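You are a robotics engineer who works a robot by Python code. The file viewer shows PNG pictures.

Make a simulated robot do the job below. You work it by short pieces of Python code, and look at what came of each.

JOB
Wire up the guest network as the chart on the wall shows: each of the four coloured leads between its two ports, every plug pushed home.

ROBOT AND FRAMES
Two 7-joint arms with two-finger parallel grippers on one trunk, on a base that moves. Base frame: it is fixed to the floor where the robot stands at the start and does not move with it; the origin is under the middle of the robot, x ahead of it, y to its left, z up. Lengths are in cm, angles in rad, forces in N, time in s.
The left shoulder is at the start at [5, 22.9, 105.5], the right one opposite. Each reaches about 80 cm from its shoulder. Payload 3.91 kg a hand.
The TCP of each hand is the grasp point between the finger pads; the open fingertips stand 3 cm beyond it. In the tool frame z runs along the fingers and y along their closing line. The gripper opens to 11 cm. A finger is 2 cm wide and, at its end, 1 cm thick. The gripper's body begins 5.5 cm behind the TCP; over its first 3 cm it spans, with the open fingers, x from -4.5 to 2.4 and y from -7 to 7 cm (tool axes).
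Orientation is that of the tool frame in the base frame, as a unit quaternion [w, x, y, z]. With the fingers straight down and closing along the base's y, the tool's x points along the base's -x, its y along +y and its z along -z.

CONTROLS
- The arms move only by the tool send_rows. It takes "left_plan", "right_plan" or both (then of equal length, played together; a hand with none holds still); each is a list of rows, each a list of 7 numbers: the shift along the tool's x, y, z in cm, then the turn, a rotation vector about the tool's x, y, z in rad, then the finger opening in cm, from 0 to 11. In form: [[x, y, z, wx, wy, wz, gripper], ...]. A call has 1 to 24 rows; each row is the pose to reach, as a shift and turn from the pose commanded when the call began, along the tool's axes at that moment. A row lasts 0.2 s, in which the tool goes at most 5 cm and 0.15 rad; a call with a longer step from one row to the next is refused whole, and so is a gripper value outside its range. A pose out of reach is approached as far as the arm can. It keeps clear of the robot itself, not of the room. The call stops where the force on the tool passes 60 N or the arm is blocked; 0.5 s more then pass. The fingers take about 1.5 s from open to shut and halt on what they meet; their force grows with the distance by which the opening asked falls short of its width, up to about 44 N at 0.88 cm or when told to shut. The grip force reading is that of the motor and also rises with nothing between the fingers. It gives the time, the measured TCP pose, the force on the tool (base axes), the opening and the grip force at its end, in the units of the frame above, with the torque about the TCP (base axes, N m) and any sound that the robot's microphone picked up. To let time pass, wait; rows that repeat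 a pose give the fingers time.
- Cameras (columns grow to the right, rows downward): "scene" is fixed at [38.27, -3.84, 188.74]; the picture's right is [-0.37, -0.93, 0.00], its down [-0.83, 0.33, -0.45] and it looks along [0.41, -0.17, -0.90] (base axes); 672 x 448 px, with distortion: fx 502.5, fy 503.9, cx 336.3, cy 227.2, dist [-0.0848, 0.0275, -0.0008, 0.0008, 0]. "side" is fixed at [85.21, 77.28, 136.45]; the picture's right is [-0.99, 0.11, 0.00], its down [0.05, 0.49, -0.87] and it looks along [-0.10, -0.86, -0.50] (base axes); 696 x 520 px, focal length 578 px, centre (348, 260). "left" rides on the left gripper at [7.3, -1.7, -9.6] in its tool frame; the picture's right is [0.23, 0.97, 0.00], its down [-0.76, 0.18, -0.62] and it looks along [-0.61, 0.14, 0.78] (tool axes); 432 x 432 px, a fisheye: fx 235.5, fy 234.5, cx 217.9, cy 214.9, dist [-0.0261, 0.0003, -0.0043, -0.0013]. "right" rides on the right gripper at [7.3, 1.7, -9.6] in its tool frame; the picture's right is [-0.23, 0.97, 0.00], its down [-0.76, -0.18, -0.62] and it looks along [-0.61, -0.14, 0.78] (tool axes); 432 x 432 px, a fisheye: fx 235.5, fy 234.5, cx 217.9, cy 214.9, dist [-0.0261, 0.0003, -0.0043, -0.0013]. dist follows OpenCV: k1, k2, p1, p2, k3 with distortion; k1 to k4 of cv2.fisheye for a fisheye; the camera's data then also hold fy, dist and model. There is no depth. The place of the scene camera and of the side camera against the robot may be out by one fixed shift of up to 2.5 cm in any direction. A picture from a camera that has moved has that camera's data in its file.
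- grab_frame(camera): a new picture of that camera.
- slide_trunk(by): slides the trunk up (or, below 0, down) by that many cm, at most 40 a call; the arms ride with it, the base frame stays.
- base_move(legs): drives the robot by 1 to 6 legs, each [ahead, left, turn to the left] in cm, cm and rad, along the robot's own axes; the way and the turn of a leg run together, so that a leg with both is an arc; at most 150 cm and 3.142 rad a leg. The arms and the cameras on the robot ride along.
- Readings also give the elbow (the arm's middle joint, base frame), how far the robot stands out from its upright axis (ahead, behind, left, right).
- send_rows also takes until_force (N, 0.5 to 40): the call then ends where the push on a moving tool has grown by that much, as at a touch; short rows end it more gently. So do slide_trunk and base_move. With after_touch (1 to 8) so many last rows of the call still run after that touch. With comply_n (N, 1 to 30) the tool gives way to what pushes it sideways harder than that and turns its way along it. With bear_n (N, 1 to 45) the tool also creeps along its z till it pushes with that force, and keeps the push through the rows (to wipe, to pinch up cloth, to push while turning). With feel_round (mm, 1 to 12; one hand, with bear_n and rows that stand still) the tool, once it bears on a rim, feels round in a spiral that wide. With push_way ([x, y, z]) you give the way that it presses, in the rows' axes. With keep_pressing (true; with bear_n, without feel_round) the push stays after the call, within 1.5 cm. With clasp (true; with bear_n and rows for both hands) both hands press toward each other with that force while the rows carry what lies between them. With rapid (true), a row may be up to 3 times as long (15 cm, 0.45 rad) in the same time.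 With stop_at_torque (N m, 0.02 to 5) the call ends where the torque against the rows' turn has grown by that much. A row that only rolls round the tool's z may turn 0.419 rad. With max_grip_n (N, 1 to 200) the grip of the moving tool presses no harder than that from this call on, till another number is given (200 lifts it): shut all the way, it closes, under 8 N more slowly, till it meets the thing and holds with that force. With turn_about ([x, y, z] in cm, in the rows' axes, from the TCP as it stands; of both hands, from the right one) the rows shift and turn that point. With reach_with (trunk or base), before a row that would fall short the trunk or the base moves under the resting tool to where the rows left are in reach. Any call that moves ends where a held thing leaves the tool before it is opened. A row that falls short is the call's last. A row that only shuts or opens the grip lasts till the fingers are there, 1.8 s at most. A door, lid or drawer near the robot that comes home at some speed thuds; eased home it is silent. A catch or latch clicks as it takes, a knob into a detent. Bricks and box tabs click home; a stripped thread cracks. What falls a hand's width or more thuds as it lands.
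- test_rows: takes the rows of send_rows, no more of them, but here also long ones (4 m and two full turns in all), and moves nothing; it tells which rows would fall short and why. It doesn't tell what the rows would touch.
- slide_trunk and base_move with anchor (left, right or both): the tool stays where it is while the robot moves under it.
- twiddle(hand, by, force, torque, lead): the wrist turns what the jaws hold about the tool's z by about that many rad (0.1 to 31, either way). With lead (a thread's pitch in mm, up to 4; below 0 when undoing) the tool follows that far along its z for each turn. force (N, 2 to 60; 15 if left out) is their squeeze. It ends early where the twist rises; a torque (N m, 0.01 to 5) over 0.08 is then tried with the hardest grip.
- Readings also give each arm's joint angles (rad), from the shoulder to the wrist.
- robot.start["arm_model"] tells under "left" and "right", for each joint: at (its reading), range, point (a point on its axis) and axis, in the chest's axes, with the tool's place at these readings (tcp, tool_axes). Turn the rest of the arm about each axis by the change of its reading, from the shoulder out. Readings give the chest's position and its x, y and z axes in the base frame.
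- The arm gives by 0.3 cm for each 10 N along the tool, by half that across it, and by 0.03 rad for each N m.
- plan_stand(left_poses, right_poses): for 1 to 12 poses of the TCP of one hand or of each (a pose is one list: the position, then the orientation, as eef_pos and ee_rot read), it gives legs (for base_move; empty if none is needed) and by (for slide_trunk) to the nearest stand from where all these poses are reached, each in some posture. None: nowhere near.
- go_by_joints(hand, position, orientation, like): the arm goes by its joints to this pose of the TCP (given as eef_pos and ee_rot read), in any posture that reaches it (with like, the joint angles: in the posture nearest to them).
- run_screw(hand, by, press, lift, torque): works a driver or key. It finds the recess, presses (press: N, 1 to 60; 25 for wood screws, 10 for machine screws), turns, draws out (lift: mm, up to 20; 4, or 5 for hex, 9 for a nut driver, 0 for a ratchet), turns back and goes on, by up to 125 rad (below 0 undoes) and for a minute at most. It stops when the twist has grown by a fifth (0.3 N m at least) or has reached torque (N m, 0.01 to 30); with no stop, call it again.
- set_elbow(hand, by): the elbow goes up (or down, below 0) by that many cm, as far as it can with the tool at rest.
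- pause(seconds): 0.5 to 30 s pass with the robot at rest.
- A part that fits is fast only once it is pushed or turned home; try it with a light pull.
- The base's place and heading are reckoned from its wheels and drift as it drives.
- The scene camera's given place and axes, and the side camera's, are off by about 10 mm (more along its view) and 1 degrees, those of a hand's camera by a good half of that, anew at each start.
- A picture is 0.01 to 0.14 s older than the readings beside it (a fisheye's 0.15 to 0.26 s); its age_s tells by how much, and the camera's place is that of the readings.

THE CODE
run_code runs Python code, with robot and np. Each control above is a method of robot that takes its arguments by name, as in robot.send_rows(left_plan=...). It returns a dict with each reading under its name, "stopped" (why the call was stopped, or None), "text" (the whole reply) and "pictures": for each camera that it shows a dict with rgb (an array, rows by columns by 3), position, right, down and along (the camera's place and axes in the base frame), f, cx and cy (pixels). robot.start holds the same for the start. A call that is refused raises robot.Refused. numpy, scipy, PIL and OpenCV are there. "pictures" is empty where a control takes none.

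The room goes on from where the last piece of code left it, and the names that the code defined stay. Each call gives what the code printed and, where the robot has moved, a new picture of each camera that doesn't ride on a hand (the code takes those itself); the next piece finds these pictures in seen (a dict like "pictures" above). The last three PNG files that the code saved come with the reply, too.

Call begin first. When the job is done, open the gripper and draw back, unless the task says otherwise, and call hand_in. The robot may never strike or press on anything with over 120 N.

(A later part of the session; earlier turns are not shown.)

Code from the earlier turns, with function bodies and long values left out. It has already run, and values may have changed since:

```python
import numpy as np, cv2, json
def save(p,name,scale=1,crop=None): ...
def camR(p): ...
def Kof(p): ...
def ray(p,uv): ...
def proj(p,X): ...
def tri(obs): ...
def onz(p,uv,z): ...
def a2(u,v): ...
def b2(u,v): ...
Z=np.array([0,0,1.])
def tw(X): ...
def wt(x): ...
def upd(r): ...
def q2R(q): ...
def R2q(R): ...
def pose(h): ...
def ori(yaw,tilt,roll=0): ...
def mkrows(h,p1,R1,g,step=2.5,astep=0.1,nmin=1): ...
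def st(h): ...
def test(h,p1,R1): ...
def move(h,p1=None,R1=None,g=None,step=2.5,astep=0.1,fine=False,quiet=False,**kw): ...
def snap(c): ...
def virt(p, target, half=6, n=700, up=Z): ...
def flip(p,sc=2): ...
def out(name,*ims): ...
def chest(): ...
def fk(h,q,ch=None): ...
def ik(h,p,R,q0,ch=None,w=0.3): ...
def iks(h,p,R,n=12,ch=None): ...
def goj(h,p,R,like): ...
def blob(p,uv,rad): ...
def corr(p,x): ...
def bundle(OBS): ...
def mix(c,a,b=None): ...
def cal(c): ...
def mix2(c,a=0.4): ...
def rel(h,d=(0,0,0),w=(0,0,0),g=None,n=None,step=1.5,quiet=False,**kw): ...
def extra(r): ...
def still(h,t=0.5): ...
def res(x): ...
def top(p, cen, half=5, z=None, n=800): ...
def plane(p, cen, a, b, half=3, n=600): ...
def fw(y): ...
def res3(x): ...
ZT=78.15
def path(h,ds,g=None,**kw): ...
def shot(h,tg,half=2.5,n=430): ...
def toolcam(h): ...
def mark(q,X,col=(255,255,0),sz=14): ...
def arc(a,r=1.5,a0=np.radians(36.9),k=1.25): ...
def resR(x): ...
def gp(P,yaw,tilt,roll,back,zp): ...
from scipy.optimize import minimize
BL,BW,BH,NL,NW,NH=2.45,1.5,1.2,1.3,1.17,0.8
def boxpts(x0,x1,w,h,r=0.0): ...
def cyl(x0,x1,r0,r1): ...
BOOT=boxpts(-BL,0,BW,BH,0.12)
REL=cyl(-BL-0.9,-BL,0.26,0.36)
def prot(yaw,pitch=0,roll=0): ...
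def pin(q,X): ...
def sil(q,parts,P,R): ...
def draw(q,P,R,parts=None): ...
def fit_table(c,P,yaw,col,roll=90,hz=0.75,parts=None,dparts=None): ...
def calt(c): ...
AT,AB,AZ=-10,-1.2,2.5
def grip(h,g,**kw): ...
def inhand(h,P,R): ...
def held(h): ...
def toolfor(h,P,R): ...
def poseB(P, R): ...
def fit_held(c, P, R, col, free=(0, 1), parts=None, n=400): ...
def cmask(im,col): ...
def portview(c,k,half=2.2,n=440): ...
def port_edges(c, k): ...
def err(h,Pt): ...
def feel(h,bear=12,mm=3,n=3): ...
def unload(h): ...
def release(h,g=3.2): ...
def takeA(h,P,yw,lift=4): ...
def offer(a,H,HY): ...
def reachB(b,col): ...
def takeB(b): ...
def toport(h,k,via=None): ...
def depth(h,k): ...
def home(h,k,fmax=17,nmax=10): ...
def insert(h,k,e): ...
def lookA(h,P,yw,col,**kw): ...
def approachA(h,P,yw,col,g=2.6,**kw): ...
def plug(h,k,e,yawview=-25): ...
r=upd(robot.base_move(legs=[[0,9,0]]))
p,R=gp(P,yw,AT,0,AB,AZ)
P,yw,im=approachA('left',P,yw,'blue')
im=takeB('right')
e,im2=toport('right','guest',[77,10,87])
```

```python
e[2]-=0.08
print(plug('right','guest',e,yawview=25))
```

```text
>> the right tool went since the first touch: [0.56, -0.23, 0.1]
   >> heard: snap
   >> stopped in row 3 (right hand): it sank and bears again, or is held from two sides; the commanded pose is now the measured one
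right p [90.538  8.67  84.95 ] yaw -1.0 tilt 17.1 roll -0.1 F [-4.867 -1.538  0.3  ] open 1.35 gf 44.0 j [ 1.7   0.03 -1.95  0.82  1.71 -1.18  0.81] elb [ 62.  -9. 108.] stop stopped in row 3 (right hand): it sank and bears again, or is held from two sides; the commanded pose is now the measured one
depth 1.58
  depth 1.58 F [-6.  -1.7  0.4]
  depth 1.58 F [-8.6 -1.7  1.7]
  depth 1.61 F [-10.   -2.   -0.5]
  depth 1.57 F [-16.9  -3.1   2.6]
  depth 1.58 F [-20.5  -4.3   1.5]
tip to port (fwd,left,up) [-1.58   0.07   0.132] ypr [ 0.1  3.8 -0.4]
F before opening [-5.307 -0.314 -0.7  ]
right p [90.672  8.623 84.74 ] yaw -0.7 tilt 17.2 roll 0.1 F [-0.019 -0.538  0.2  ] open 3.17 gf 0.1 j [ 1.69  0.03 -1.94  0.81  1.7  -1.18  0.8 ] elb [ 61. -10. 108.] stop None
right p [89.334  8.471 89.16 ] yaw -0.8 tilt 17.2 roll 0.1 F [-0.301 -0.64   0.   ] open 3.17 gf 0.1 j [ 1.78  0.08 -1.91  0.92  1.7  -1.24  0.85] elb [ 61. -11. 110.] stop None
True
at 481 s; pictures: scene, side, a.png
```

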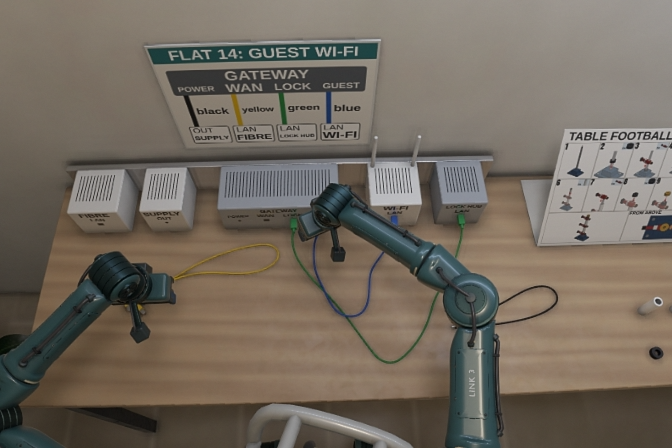

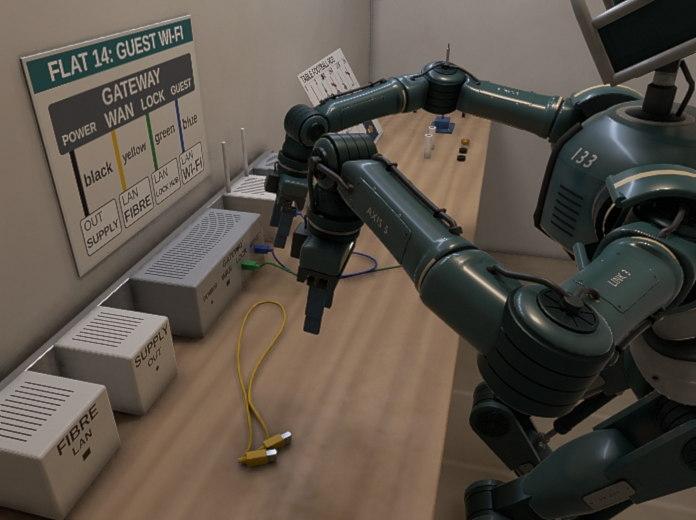

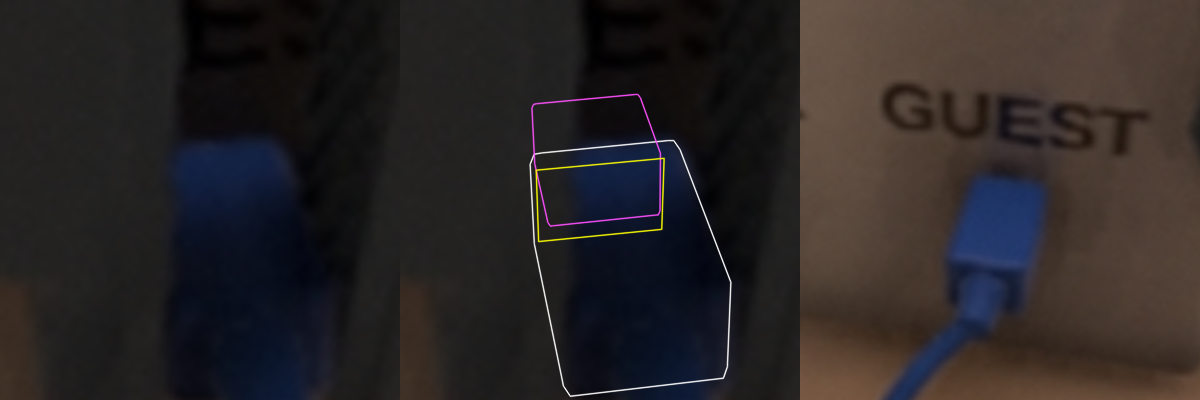

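```python
move('right',[70,-8,96],ori(0,15),g=3.2,quiet=True)
move('left',[68,38,98],ori(0,10),quiet=True)
r=upd(robot.base_move(legs=[[0,22,0]]));extra(r);print(chest())
move('left',[79,51,87],ori(0,0),g=8)
c=cal(still('left'));out('a.png',flip(c,700/432),top(c,[74,50,ZT+1.2],7,n=700))
```

```text
(array([ 25.915,  33.996, 104.58 ]), array([[ 1.   ,  0.001, -0.   ],
       [-0.001,  1.   , -0.   ],
       [ 0.   ,  0.   ,  1.   ]]))
left p [78.827 50.75  87.3  ] yaw 0.1 tilt 0.1 roll 0.0 F [-0.222  0.026  0.5  ] open 7.97 gf 0.1 j [ 1.63  0.58 -1.6   1.44  1.61 -1.58  0.86] elb [ 58.  72. 106.] stop None
at 490 s; pictures: scene, side, a.png
```

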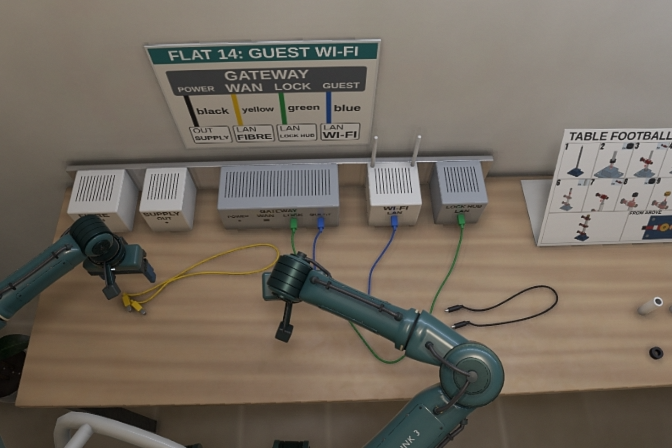

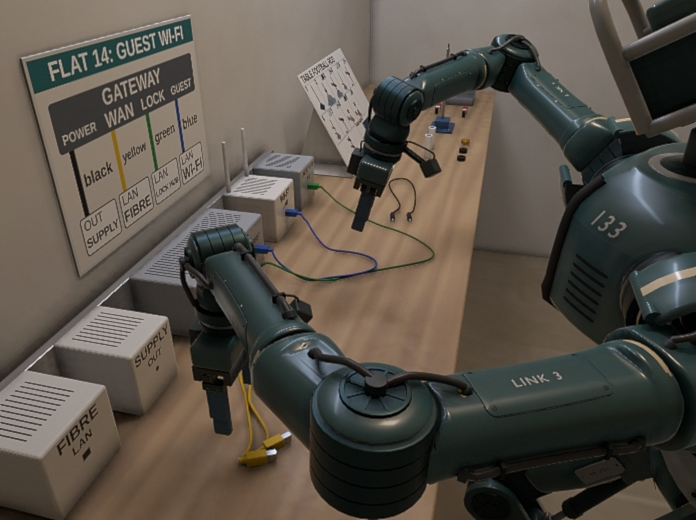

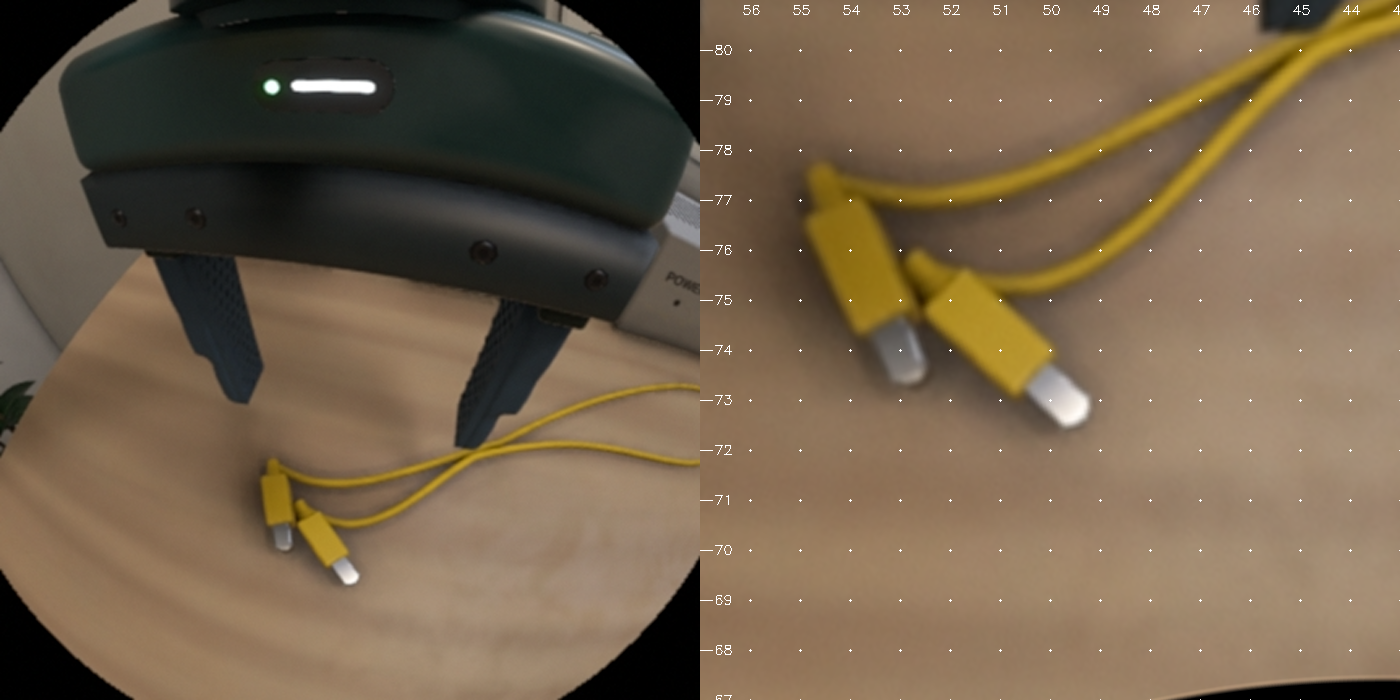

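```python
P,yw,im0=fit_table(c,[73.5,50.35],225,'yellow')
print(ik('right',*gp(P,yw,AT,0,AB,AZ),np.array([1.8,0,-1.9,1.3,1.9,-1.4,-2.5])))
move('left',[72,62,96],ori(0,10),g=3.2,quiet=True);move('left',[62,76,100],ori(0,10))
move('right',[70,28,93],ori(80,0),quiet=True)
move('right',[70,42,91],ori(160,0))
p,R=gp(P,yw,AT,0,AB,AZ);print(test('right',p+Z*3.5,R));out('a.png',im0)
```

```text
plug [73.669 50.447 78.9  ] yaw 229.5 cost 0.21
(array([ 1.501, -0.167, -1.63 ,  1.147,  1.449, -1.343, -2.676]), np.float64(0.005767194670545577), np.float64(0.23413762863047427), array([ 61.019,  18.224, 102.293]))
left p [ 62.017  75.98  100.3  ] yaw -0.0 tilt 10.0 roll -0.1 F [ 0.305 -0.847 -0.2  ] open 3.24 gf 0.1 j [ 1.83  1.52 -1.34  1.98  1.7  -1.85  0.49] elb [ 34.  88. 106.] stop None
right p [69.938 41.868 91.   ] yaw 159.8 tilt 0.1 roll 0.0 F [-0.666  0.079 -0.5  ] open 3.22 gf 0.1 j [ 1.78  0.   -1.67  1.36  1.8  -1.52 -1.45] elb [ 61.  13. 111.] stop None
every row is in reach
at 500 s; pictures: scene, side, a.png
```

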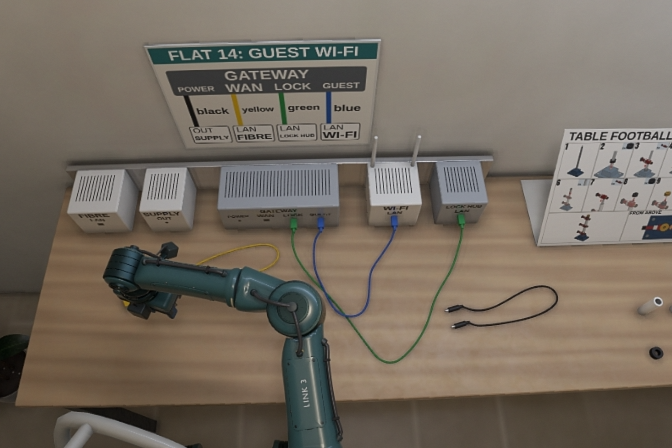

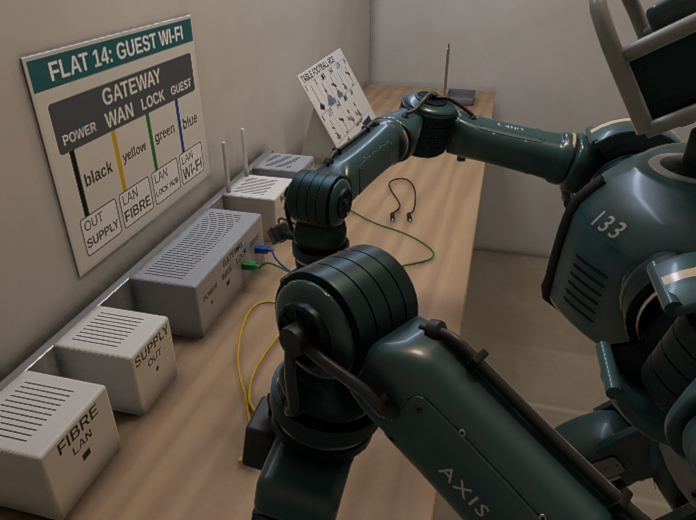

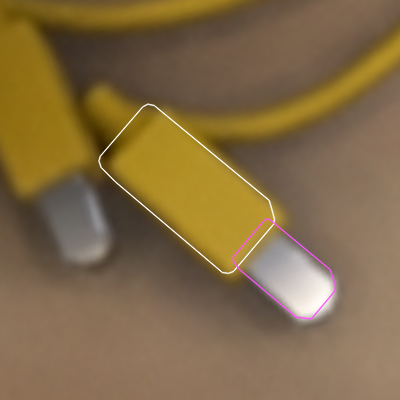

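```python
FRONT=boxpts(-1.2,0,BW,BH,0.12)
def fit_table(c,P,yaw,col,roll=90,hz=0.75,parts=None,dparts=None,front=False):
    parts=parts or[BOOT,REL]
    x=np.array([P[0],P[1],yaw/20.])
    for it in range(2):
        P=np.array([x[0],x[1],ZT+hz]);q=virt(c,P-fw(x[2]*20)*1.0,3,400,up=-c['tool'][1][:,0]);M=cmask(q['rgb'],col)
        k=(61 if it==0 else 41) if not front else (45 if it==0 else 25)
        roi=cv2.dilate(sil(q,[FRONT] if front else parts[:1],P,prot(x[2]*20,0,roll)),cv2.getStructuringElement(cv2.MORPH_ELLIPSE,(k,k)))
        f=lambda x:(np.abs(sil(q,parts,np.array([x[0],x[1],ZT+hz]),prot(x[2]*20,0,roll))-M)*roi).sum()
        o=minimize(f,x,method='Nelder-Mead',options=dict(initial_simplex=np.r_[[x],x+0.3*np.eye(3)],xatol=0.005,fatol=1));x=o.x
    P=np.array([x[0],x[1],ZT+hz]);print('plug',P,'yaw %.1f cost %.2f'%(x[2]*20,o.fun/sil(q,parts,P,prot(x[2]*20,0,roll)).sum()))
    return P,x[2]*20,draw(q,P,prot(x[2]*20,0,roll),dparts)
P,yw,im0=fit_table(c,[73.5,50.35],225,'yellow',front=True)
P,yw,im=lookA('right',P,yw,'yellow',front=True);out('a.png',im0,im)
```

```text
plug [73.637 50.44  78.9  ] yaw 228.3 cost 0.05
right p [72.565 49.072 84.89 ] yaw -132.1 tilt -10.4 roll -0.2 F [ 0.106  0.888 -0.4  ] open 3.53 gf 0.1 j [ 1.63 -0.16 -1.69  1.18  1.59 -1.32 -2.64] elb [ 61.  18. 106.] stop None
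plug [73.607 50.328 78.9  ] yaw 229.7 cost 0.04
at 504 s; pictures: scene, side, a.png
```

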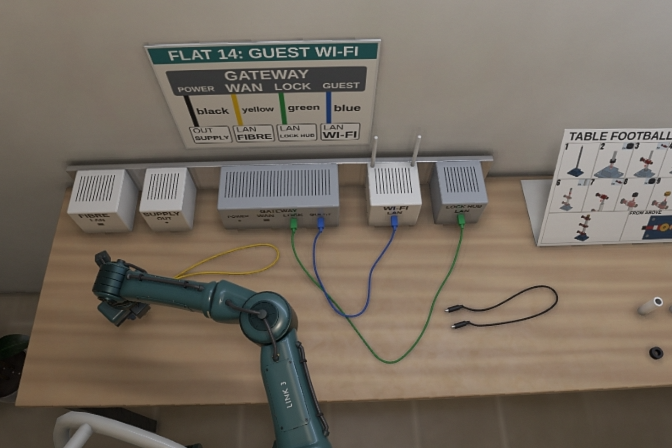

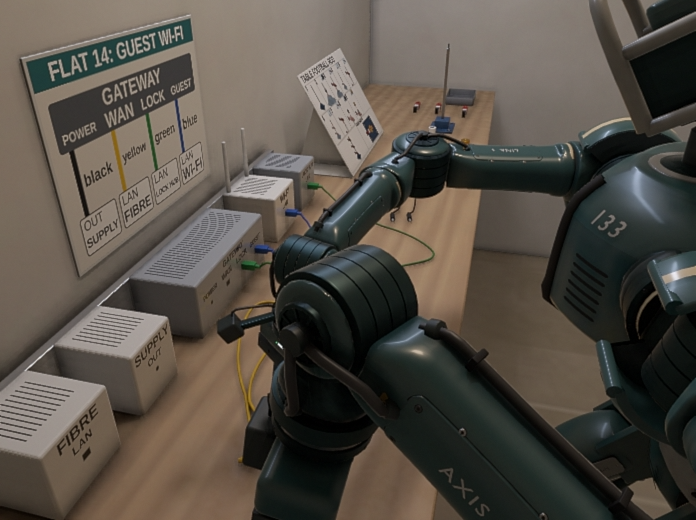

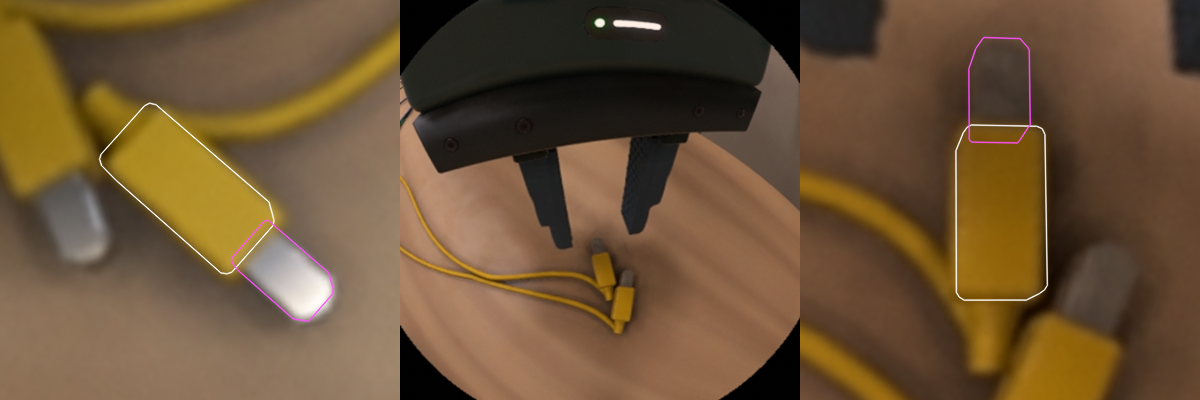

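```python
P,yw,im=approachA('right',P,yw,'yellow',front=True)
im1=takeA('right',P,yw)
move('right',*toolfor('right',[72,48,85],prot(160,0,-90)),step=1.2,astep=0.08,quiet=True)
move('right',*toolfor('right',[73,46,86],prot(80,0,-90)),step=1.2,astep=0.08)
c=calt(still('right'));Ph,Rh=held('right')
out('a.png',im,draw(virt(c,Ph,3,400,up=-c['tool'][1][:,0]),Ph,Rh),flip(c,400/432))
```

```text
plug [73.505 50.384 78.9  ] yaw 229.6 cost 0.05
plug [73.484 50.324 78.9  ] yaw 231.8 cost 0.06
left to go (fwd,left,up) [ 0.13  0.07 -0.15]
plug [73.55  50.527 78.9  ] yaw 231.2 cost 0.05
left to go (fwd,left,up) [-0.03  0.04  0.21]
plug [73.544 50.331 78.9  ] yaw 229.9 cost 0.06
left to go (fwd,left,up) [ 0.06 -0.06 -0.19]
right p [72.584 49.079 81.55 ] yaw -130.2 tilt -9.9 roll -0.1 F [-0.579  0.429 -0.2  ] open 1.31 gf 0.0 j [ 1.59 -0.17 -1.76  1.16  1.59 -1.25 -2.67] elb [ 61.  18. 105.] stop None
right p [72.58  49.088 81.55 ] yaw -130.2 tilt -9.9 roll -0.1 F [ 1.219 -0.731  0.3  ] open 0.68 gf 38.7 j [ 1.59 -0.17 -1.76  1.16  1.59 -1.25 -2.67] elb [ 61.  18. 105.] stop None
right p [73.173 47.707 88.86 ] yaw 80.2 tilt -10.1 roll 0.2 F [ 0.215  0.29  -0.3  ] open 0.68 gf 38.6 j [ 1.74 -0.4  -1.78  0.71  1.83 -1.68 -0.31] elb [ 58.  25. 109.] stop None
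at 521 s; pictures: scene, side, a.png
```

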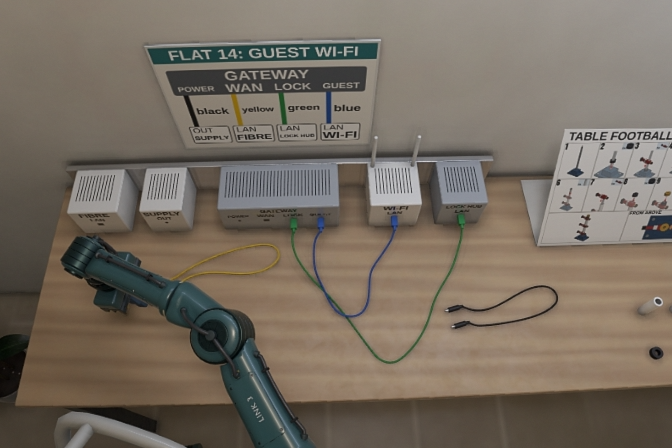

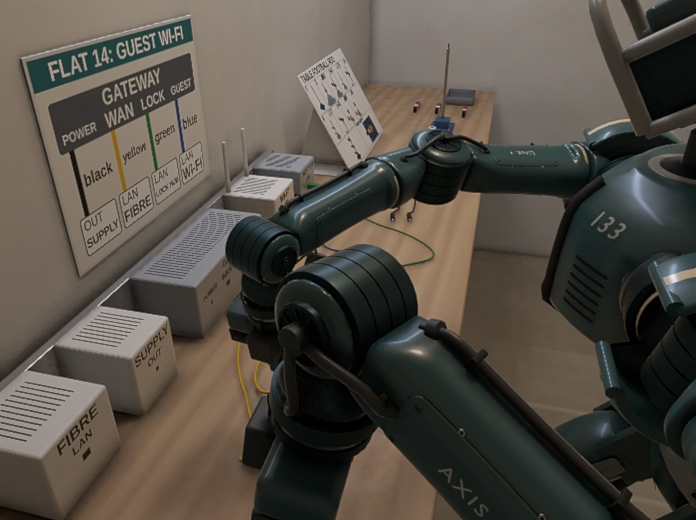

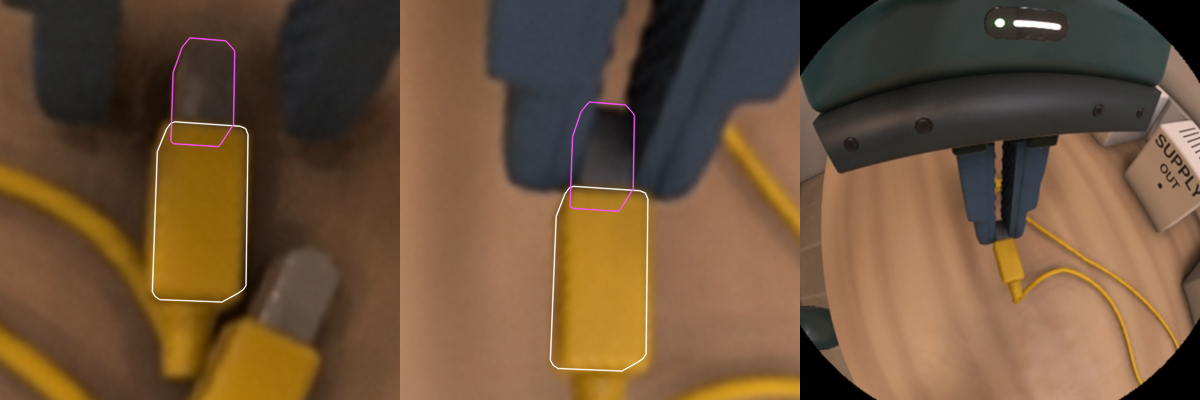

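```python
move('right',*toolfor('right',[61,50,88],prot(90,0,-90)),step=1.2,astep=0.08)
move('right',*toolfor('right',[64,46,90],prot(50,0,-90)),step=1.2,astep=0.08,quiet=True)
offer('right',[74,41,91],15)
c=calt(still('left'));out('a.png',flip(c,1.3),flip(snap('right'),1.3))
```

```text
right p [61.149 51.502 90.43 ] yaw 89.9 tilt -9.9 roll -0.2 F [ 0.335  0.546 -0.2  ] open 0.68 gf 38.5 j [ 1.83 -0.39 -1.67  1.17  1.86 -1.66 -0.04] elb [ 58.  25. 111.] stop None
right p [75.898 39.686 92.98 ] yaw 14.6 tilt -14.2 roll 44.7 F [ 0.376  0.135 -0.3  ] open 0.68 gf 38.4 j [ 1.55  0.22 -1.46  1.09  2.25 -1.38  0.49] elb [ 62.   7. 104.] stop None
left p [67.693 45.598 97.12 ] yaw 15.1 tilt 26.8 roll -45.4 F [-0.399  0.813  0.3  ] open 3.24 gf 0.1 j [ 1.68  1.1  -1.48  2.33  1.36 -0.9   1.76] elb [ 46.  84. 106.] stop None
at 534 s; pictures: scene, side, a.png
```

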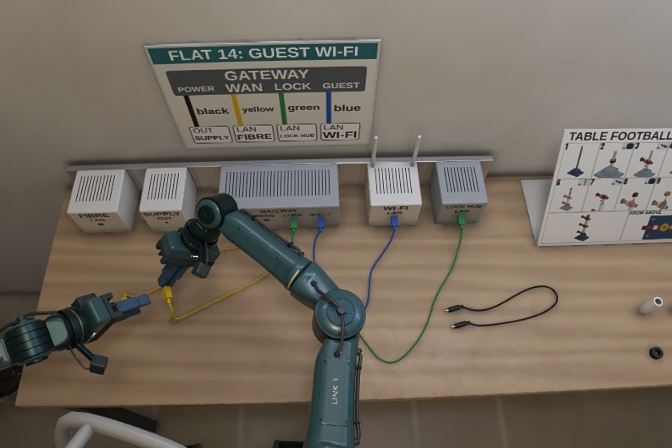

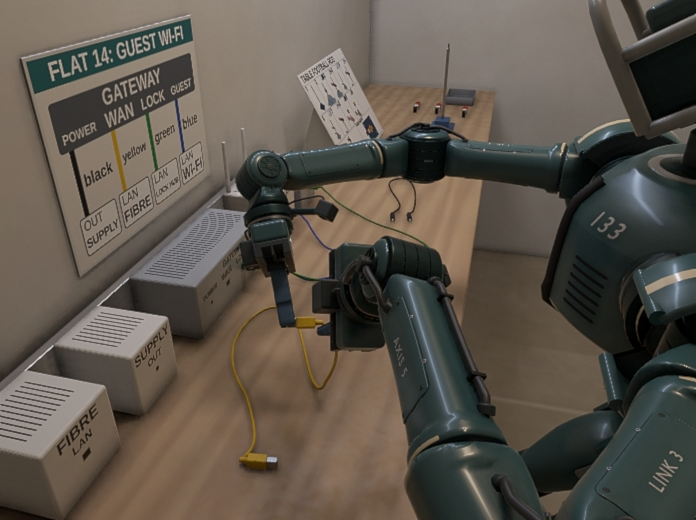

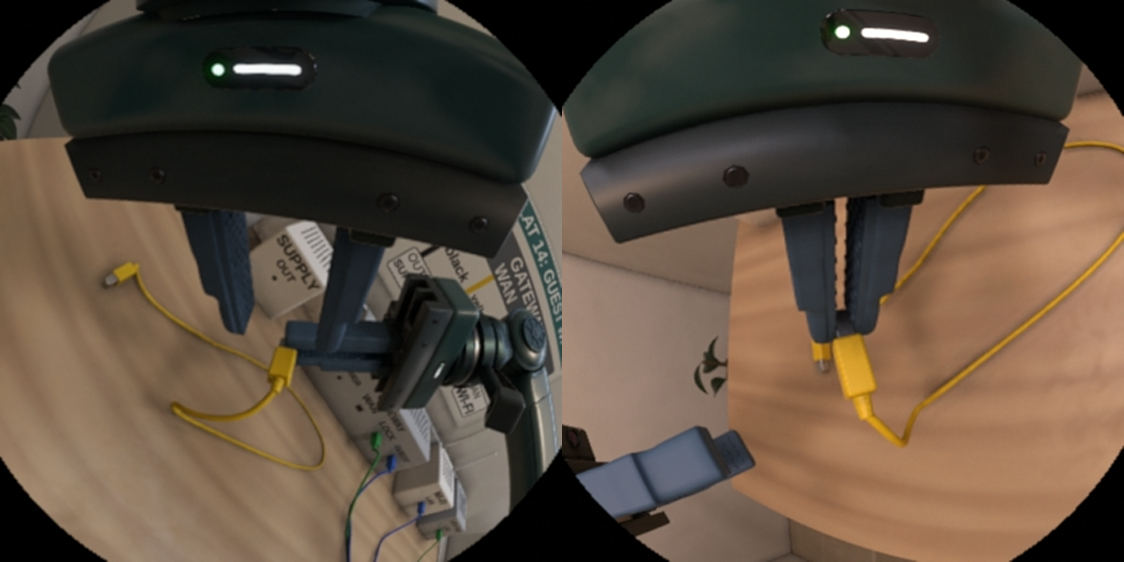

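```python
im2=reachB('left','yellow');out('a.png',im2)
```

```text
fit shift [-0.071  0.   ] cost 0.12
fit shift [0.133 0.053] cost 0.12
to go [ 0.056 -0.087  0.002]
at 539 s; pictures: scene, side, a.png
```

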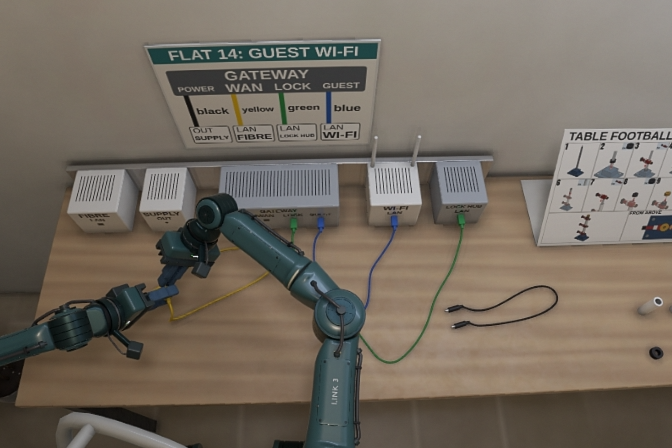

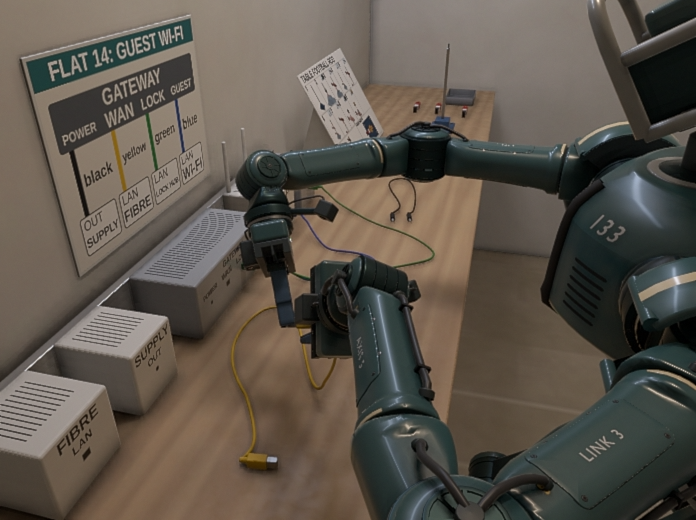

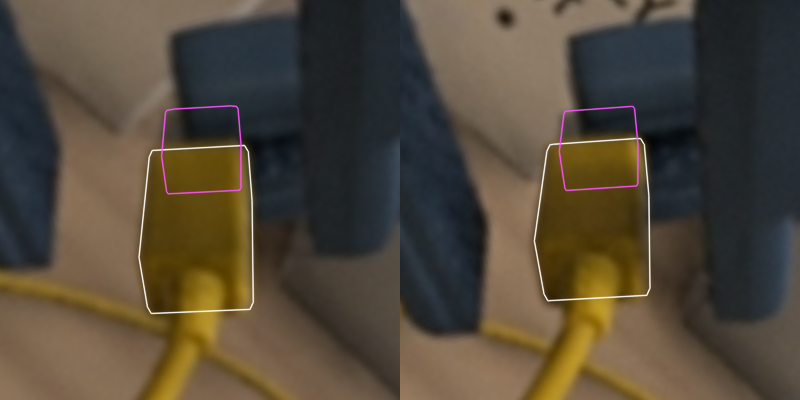

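```python
im=takeB('left')
move('right',[74,22,98],ori(0,0,15),quiet=True);move('right',[70,12,97],ori(0,15),quiet=True)
move('left',*toolfor('left',[72,60,90],prot(10)),step=1.2,astep=0.08,quiet=True)
e,im2=toport('left','fibre',[80,63,88]);out('a.png',im,im2)
```

```text
left p [71.258 41.832 92.32 ] yaw 15.1 tilt 27.4 roll -45.2 F [0.06  0.128 0.9  ] open 1.92 gf 0.1 j [ 1.62  0.92 -1.59  2.21  1.14 -0.83  1.88] elb [ 51.  80. 105.] stop None
left p [71.261 41.823 92.33 ] yaw 15.1 tilt 27.4 roll -45.2 F [ 0.222 -0.026  0.5  ] open 1.36 gf 43.9 j [ 1.62  0.92 -1.59  2.21  1.14 -0.83  1.88] elb [ 51.  80. 105.] stop None
right p [75.917 39.693 92.96 ] yaw 15.0 tilt -14.5 roll 44.7 F [ 0.053  0.444 -0.8  ] open 2.45 gf 0.1 j [ 1.57  0.21 -1.48  1.08  2.28 -1.38  0.48] elb [ 62.   7. 104.] stop None
left p [87.996 60.891 84.78 ] yaw -1.2 tilt 20.3 roll -0.1 F [0.343 0.229 0.5  ] open 1.36 gf 44.0 j [ 1.62  0.72 -1.72  1.32  1.44 -1.18  0.62] elb [ 55.  76. 105.] stop None
port offset left -0.09 top 0.05 bottom 0.01
tip to port (fwd,left,up) [ 2.065  0.493 -0.038] ypr [ 0.1 -0.3 -0.1]
at 556 s; pictures: scene, side, a.png
```

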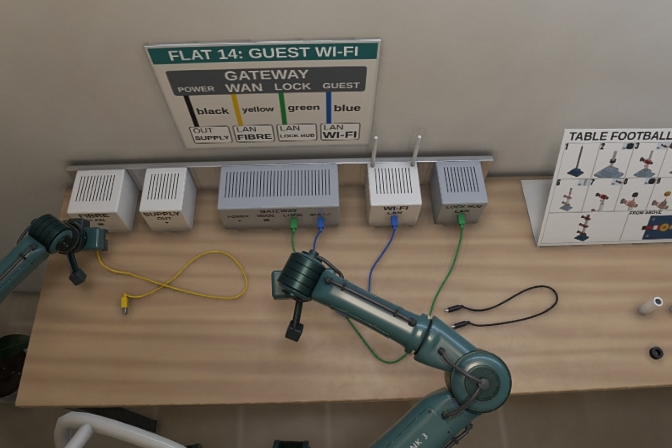

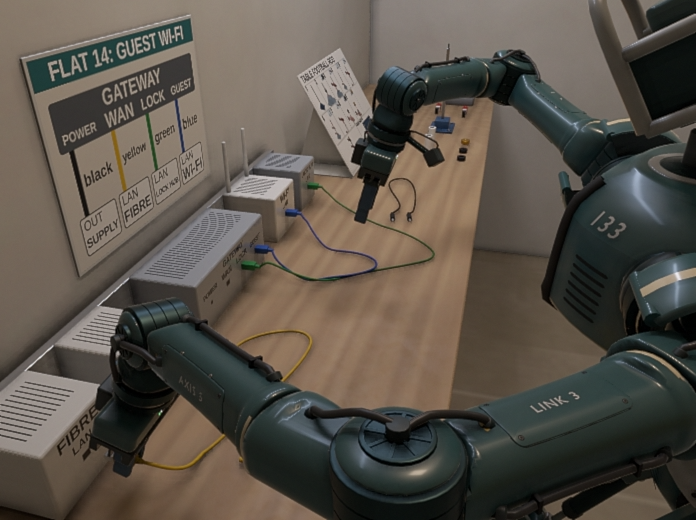

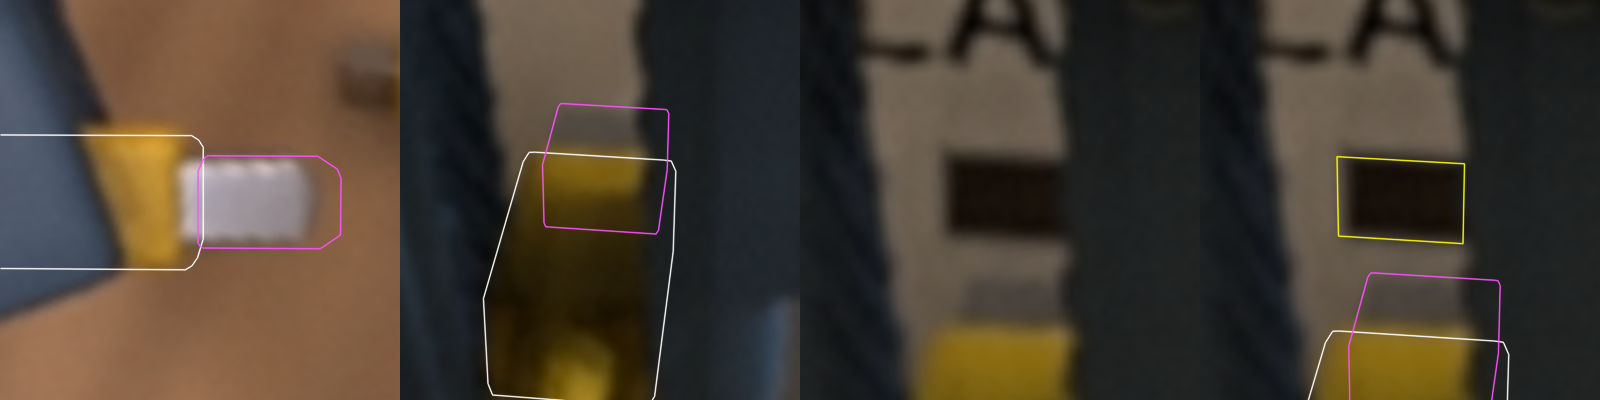

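```python
e[2]-=0.05
print(plug('left','fibre',e,yawview=30))
```

```text
>> the left tool went since the first touch: [0.7, -0.27, 0.06]
   >> stopped in row 3 (left hand): it sank and bears again, or is held from two sides; the commanded pose is now the measured one
left p [91.392 61.199 84.78 ] yaw -1.2 tilt 19.3 roll 0.5 F [0.275 0.418 1.9  ] open 1.36 gf 43.8 j [ 1.6   0.61 -1.69  1.09  1.47 -1.19  0.49] elb [ 57.  73. 105.] stop stopped in row 3 (left hand): it sank and bears again, or is held from two sides; the commanded pose is now the measured one
depth 1.38
  depth 1.38 F [-2.8 -1.1  0.5]
  depth 1.38 F [-5.7  0.9  1.3]
  depth 1.39 F [-8.8 -0.9  1.8]
   >> heard: snap
  depth 1.41 F [-8.9  0.3  0.6]
  depth 1.63 F [-9.3  0.6  2.8]
  depth 1.65 F [-13.8   1.1   2.1]
  depth 1.67 F [-17.3   1.    3.1]
tip to port (fwd,left,up) [-1.668  0.054  0.024] ypr [0.1 1.5 0.4]
F before opening [-3.222 -0.202  0.4  ]
left p [91.813 61.329 84.7  ] yaw -1.2 tilt 19.0 roll 0.5 F [ 0.975  0.244 -0.5  ] open 3.15 gf 0.0 j [ 1.59  0.59 -1.68  1.05  1.48 -1.2   0.47] elb [ 58.  72. 104.] stop None
left p [90.251 61.415 88.99 ] yaw -1.2 tilt 19.2 roll 0.5 F [ 0.222 -0.026  0.2  ] open 3.15 gf 0.0 j [ 1.66  0.65 -1.65  1.16  1.48 -1.29  0.51] elb [ 57.  74. 107.] stop None
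True
at 575 s; pictures: scene, side, a.png
```

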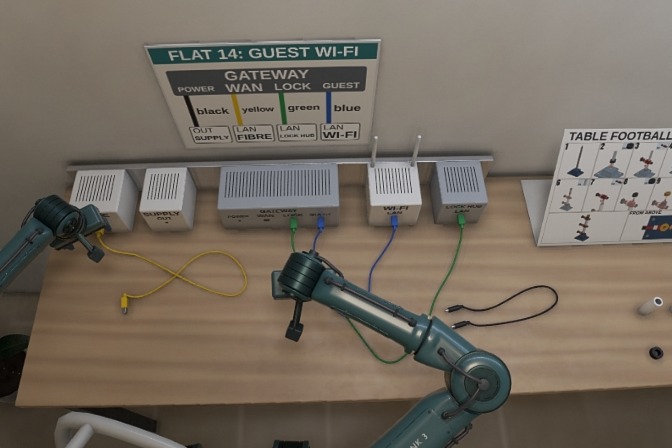

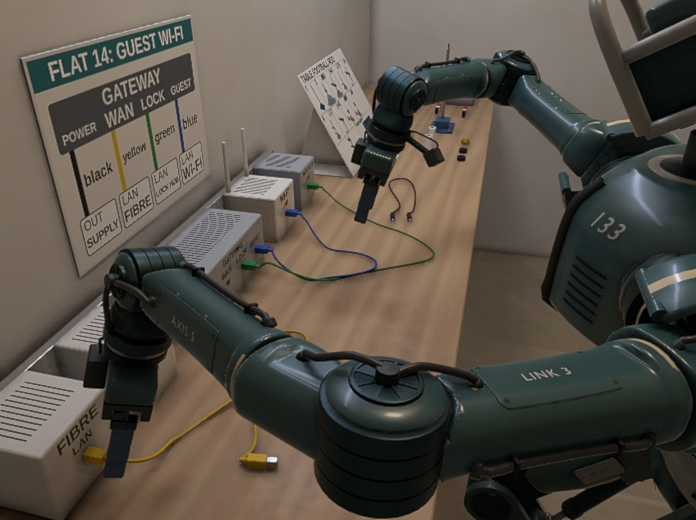

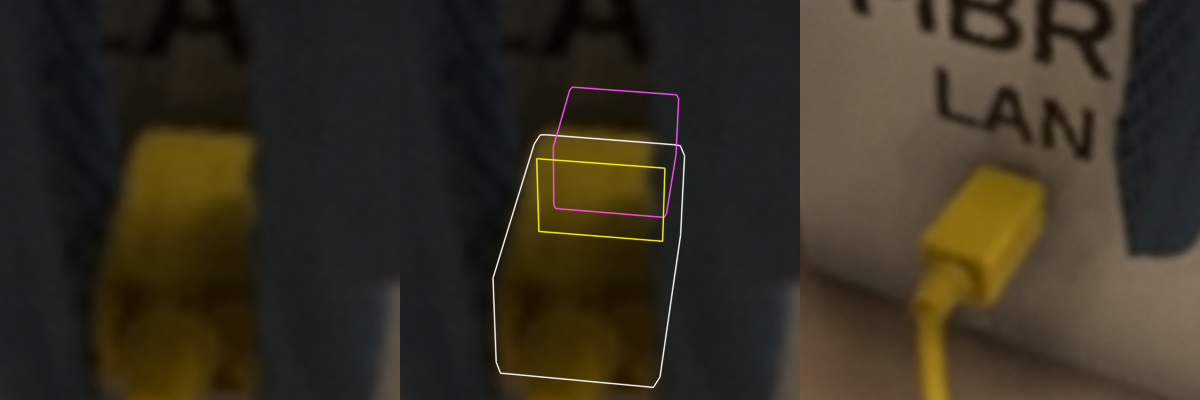

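```python
move('left',[76,58,93],ori(-30,5),g=3.5,quiet=True)
move('left',[73,54,90],ori(-110,0),quiet=True)
P,yw,im=lookA('left',[74.2,53.9],-182,'yellow',front=True);out('a.png',im)
```

```text
left p [72.594 54.045 84.85 ] yaw 177.9 tilt -10.1 roll 0.4 F [ 0.452 -0.369  0.7  ] open 3.54 gf 0.1 j [ 1.66  0.86 -1.69  1.91  1.45 -1.4  -2.11] elb [ 52.  79. 105.] stop None
plug [74.078 54.326 78.9  ] yaw -178.0 cost 0.07
at 585 s; pictures: scene, side, a.png
```

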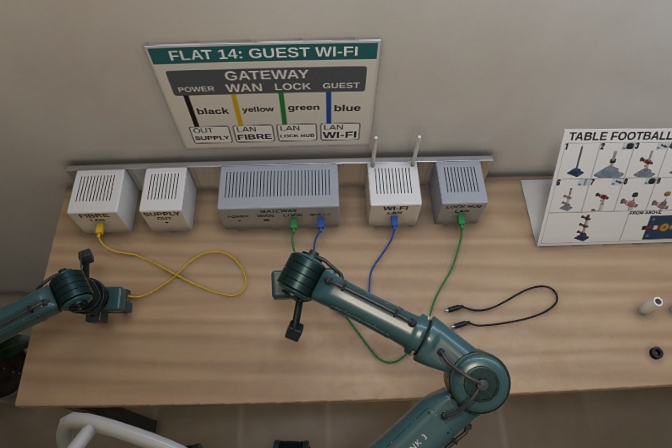

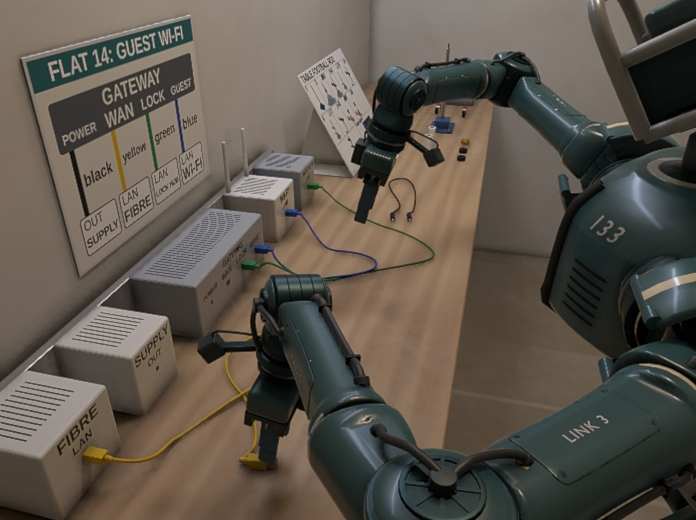

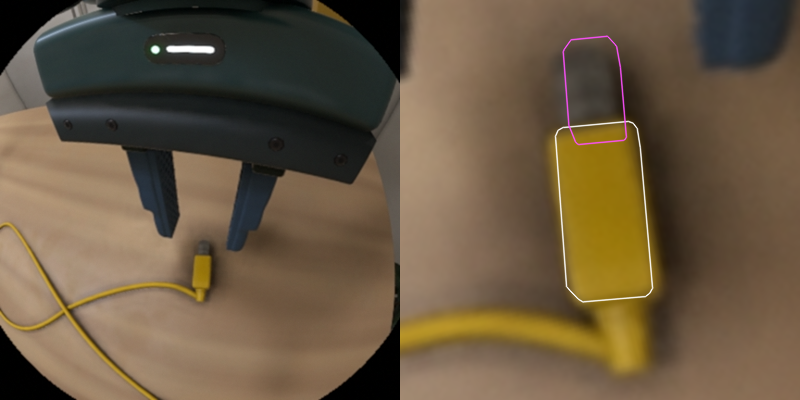

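```python
p,R=gp(P,yw,AT,0,AB,AZ);move('left',p+Z*1.6,R,g=3.2)
c=calt(still('left'));q=virt(c,P-fw(yw),3,400,up=-c['tool'][1][:,0]);M=cmask(q['rgb'],'yellow')
P2,yw2,im=fit_table(c,P,yw,'yellow')
out('a.png',q,np.dstack([M*255]*3).astype(np.uint8),im,virt(snap('side'),P+[0,2.7,0.5],5,400))
```

```text
left p [72.334 54.175 82.73 ] yaw -178.4 tilt -10.0 roll 0.1 F [-0.99   0.388 -0.3  ] open 3.2 gf 0.1 j [ 1.62  0.86 -1.71  1.92  1.41 -1.38 -2.03] elb [ 52.  79. 105.] stop None
plug [74.247 54.301 78.9  ] yaw -173.4 cost 0.10
at 586 s; pictures: scene, side, a.png
```

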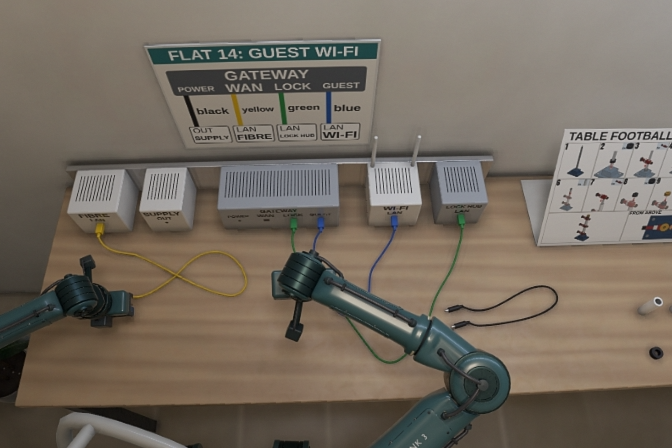

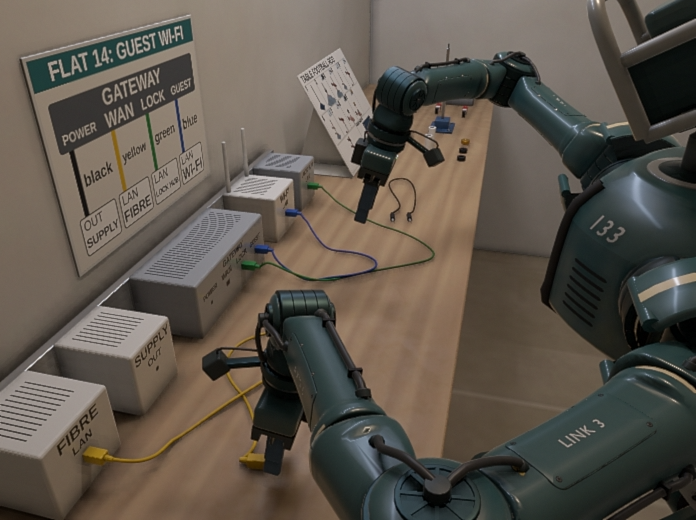

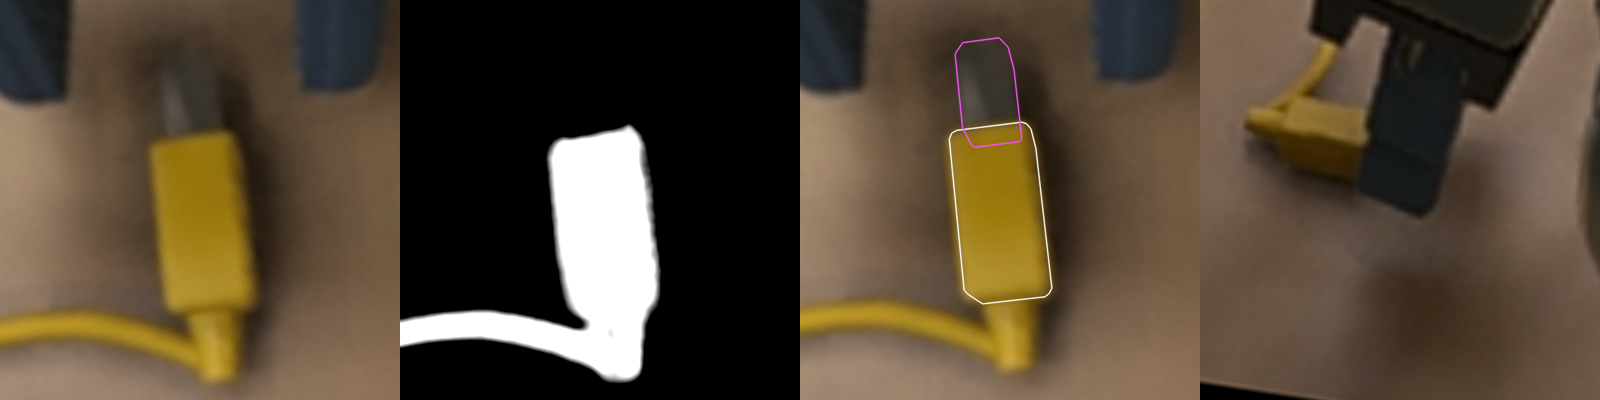

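```python
_cm=cmask
def cmask(im,col):
    if col!='yellow':return _cm(im,col)
    f=cv2.GaussianBlur(im.astype(np.float32),(0,0),1.5);s_=f.sum(2)+12
    return np.clip(((f[...,1]-f[...,2])/s_-0.24)/0.08+0.5,0,1)
P,yw,im=approachA('left',P2,yw2,'yellow')
im1=takeA('left',P,yw)
move('left',*toolfor('left',[66,50,84],prot(-130,0,90)),step=1.0,astep=0.08,quiet=True)
move('left',*toolfor('left',[65,39,85],prot(-70,0,90)),step=1.0,astep=0.08)
move('left',*toolfor('left',[70,34,87],prot(-25,0,90)),step=1.0,astep=0.08)
c=calt(still('left'));Ph,Rh=held('left')
out('a.png',im,draw(virt(c,Ph,3,400,up=-c['tool'][1][:,0]),Ph,Rh),flip(c,400/432))
```

```text
plug [74.253 54.303 78.9  ] yaw -173.4 cost 0.08
plug [74.2   54.164 78.9  ] yaw -173.0 cost 0.08
left to go (fwd,left,up) [ 0.13  0.09 -0.08]
plug [74.201 54.173 78.9  ] yaw -172.7 cost 0.08
left to go (fwd,left,up) [ 0.05  0.13 -0.08]
left p [72.624 54.109 81.43 ] yaw -173.1 tilt -9.7 roll -0.1 F [0.753 0.271 0.6  ] open 1.3 gf 0.2 j [ 1.59  0.84 -1.72  1.9   1.38 -1.38 -1.94] elb [ 53.  79. 104.] stop None
left p [72.624 54.109 81.44 ] yaw -173.1 tilt -9.7 roll -0.1 F [-0.335 -0.546 -0.1  ] open 0.67 gf 32.5 j [ 1.59  0.84 -1.72  1.9   1.38 -1.38 -1.94] elb [ 53.  79. 104.] stop None
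left p [65.837 37.492 87.54 ] yaw -69.8 tilt -10.0 roll 0.1 F [ 0.828 -0.234 -0.6  ] open 0.67 gf 31.6 j [ 1.69  0.29 -1.63  1.73  1.71 -1.7   0.22] elb [ 61.  64. 108.] stop None
left p [71.352 33.386 89.6  ] yaw -25.3 tilt -10.0 roll 0.1 F [ 0.196 -0.248 -0.1  ] open 0.67 gf 32.0 j [ 1.7   0.14 -1.61  1.34  1.83 -1.7   0.77] elb [ 62.  59. 108.] stop None
at 602 s; pictures: scene, side, a.png
```

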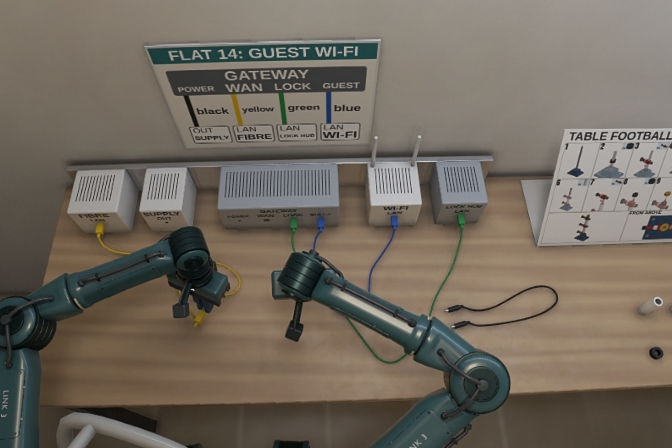

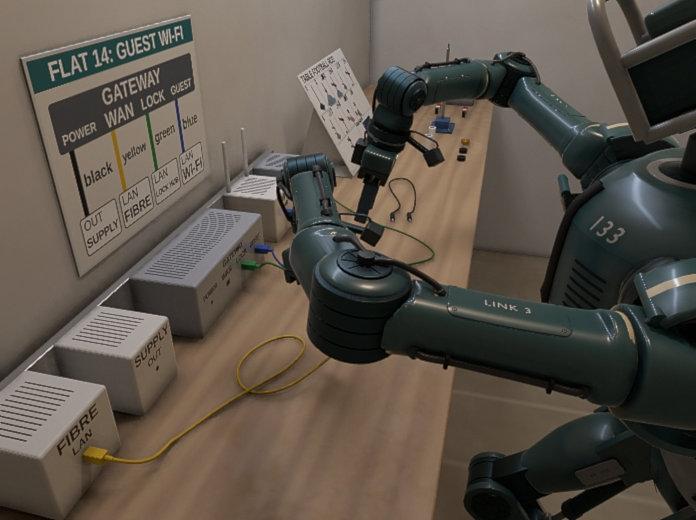

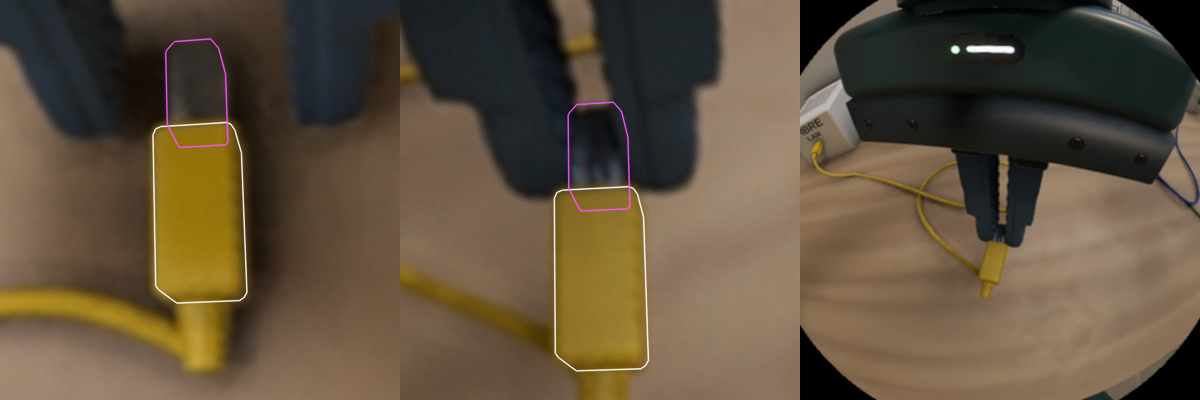

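```python
move('right',[70,4,97],ori(0,15),quiet=True)
offer('left',[76,29,90],-5)
out('a.png',flip(snap('left'),1.2),flip(snap('right'),1.2))
```

```text
left p [77.676 30.517 91.69 ] yaw -5.3 tilt -14.1 roll -44.7 F [ 0.357 -0.403  0.   ] open 0.67 gf 32.5 j [ 1.43  0.3  -1.3   1.17  2.06 -1.34  0.65] elb [ 61.  64. 101.] stop None
right p [70.791 23.333 95.82 ] yaw -5.6 tilt 26.6 roll 45.3 F [-0.625 -0.331  0.9  ] open 3.2 gf 0.0 j [ 1.84  1.04 -1.71  2.14  1.65 -0.74  1.38] elb [ 48. -14. 108.] stop None
at 609 s; pictures: scene, side, a.png
```

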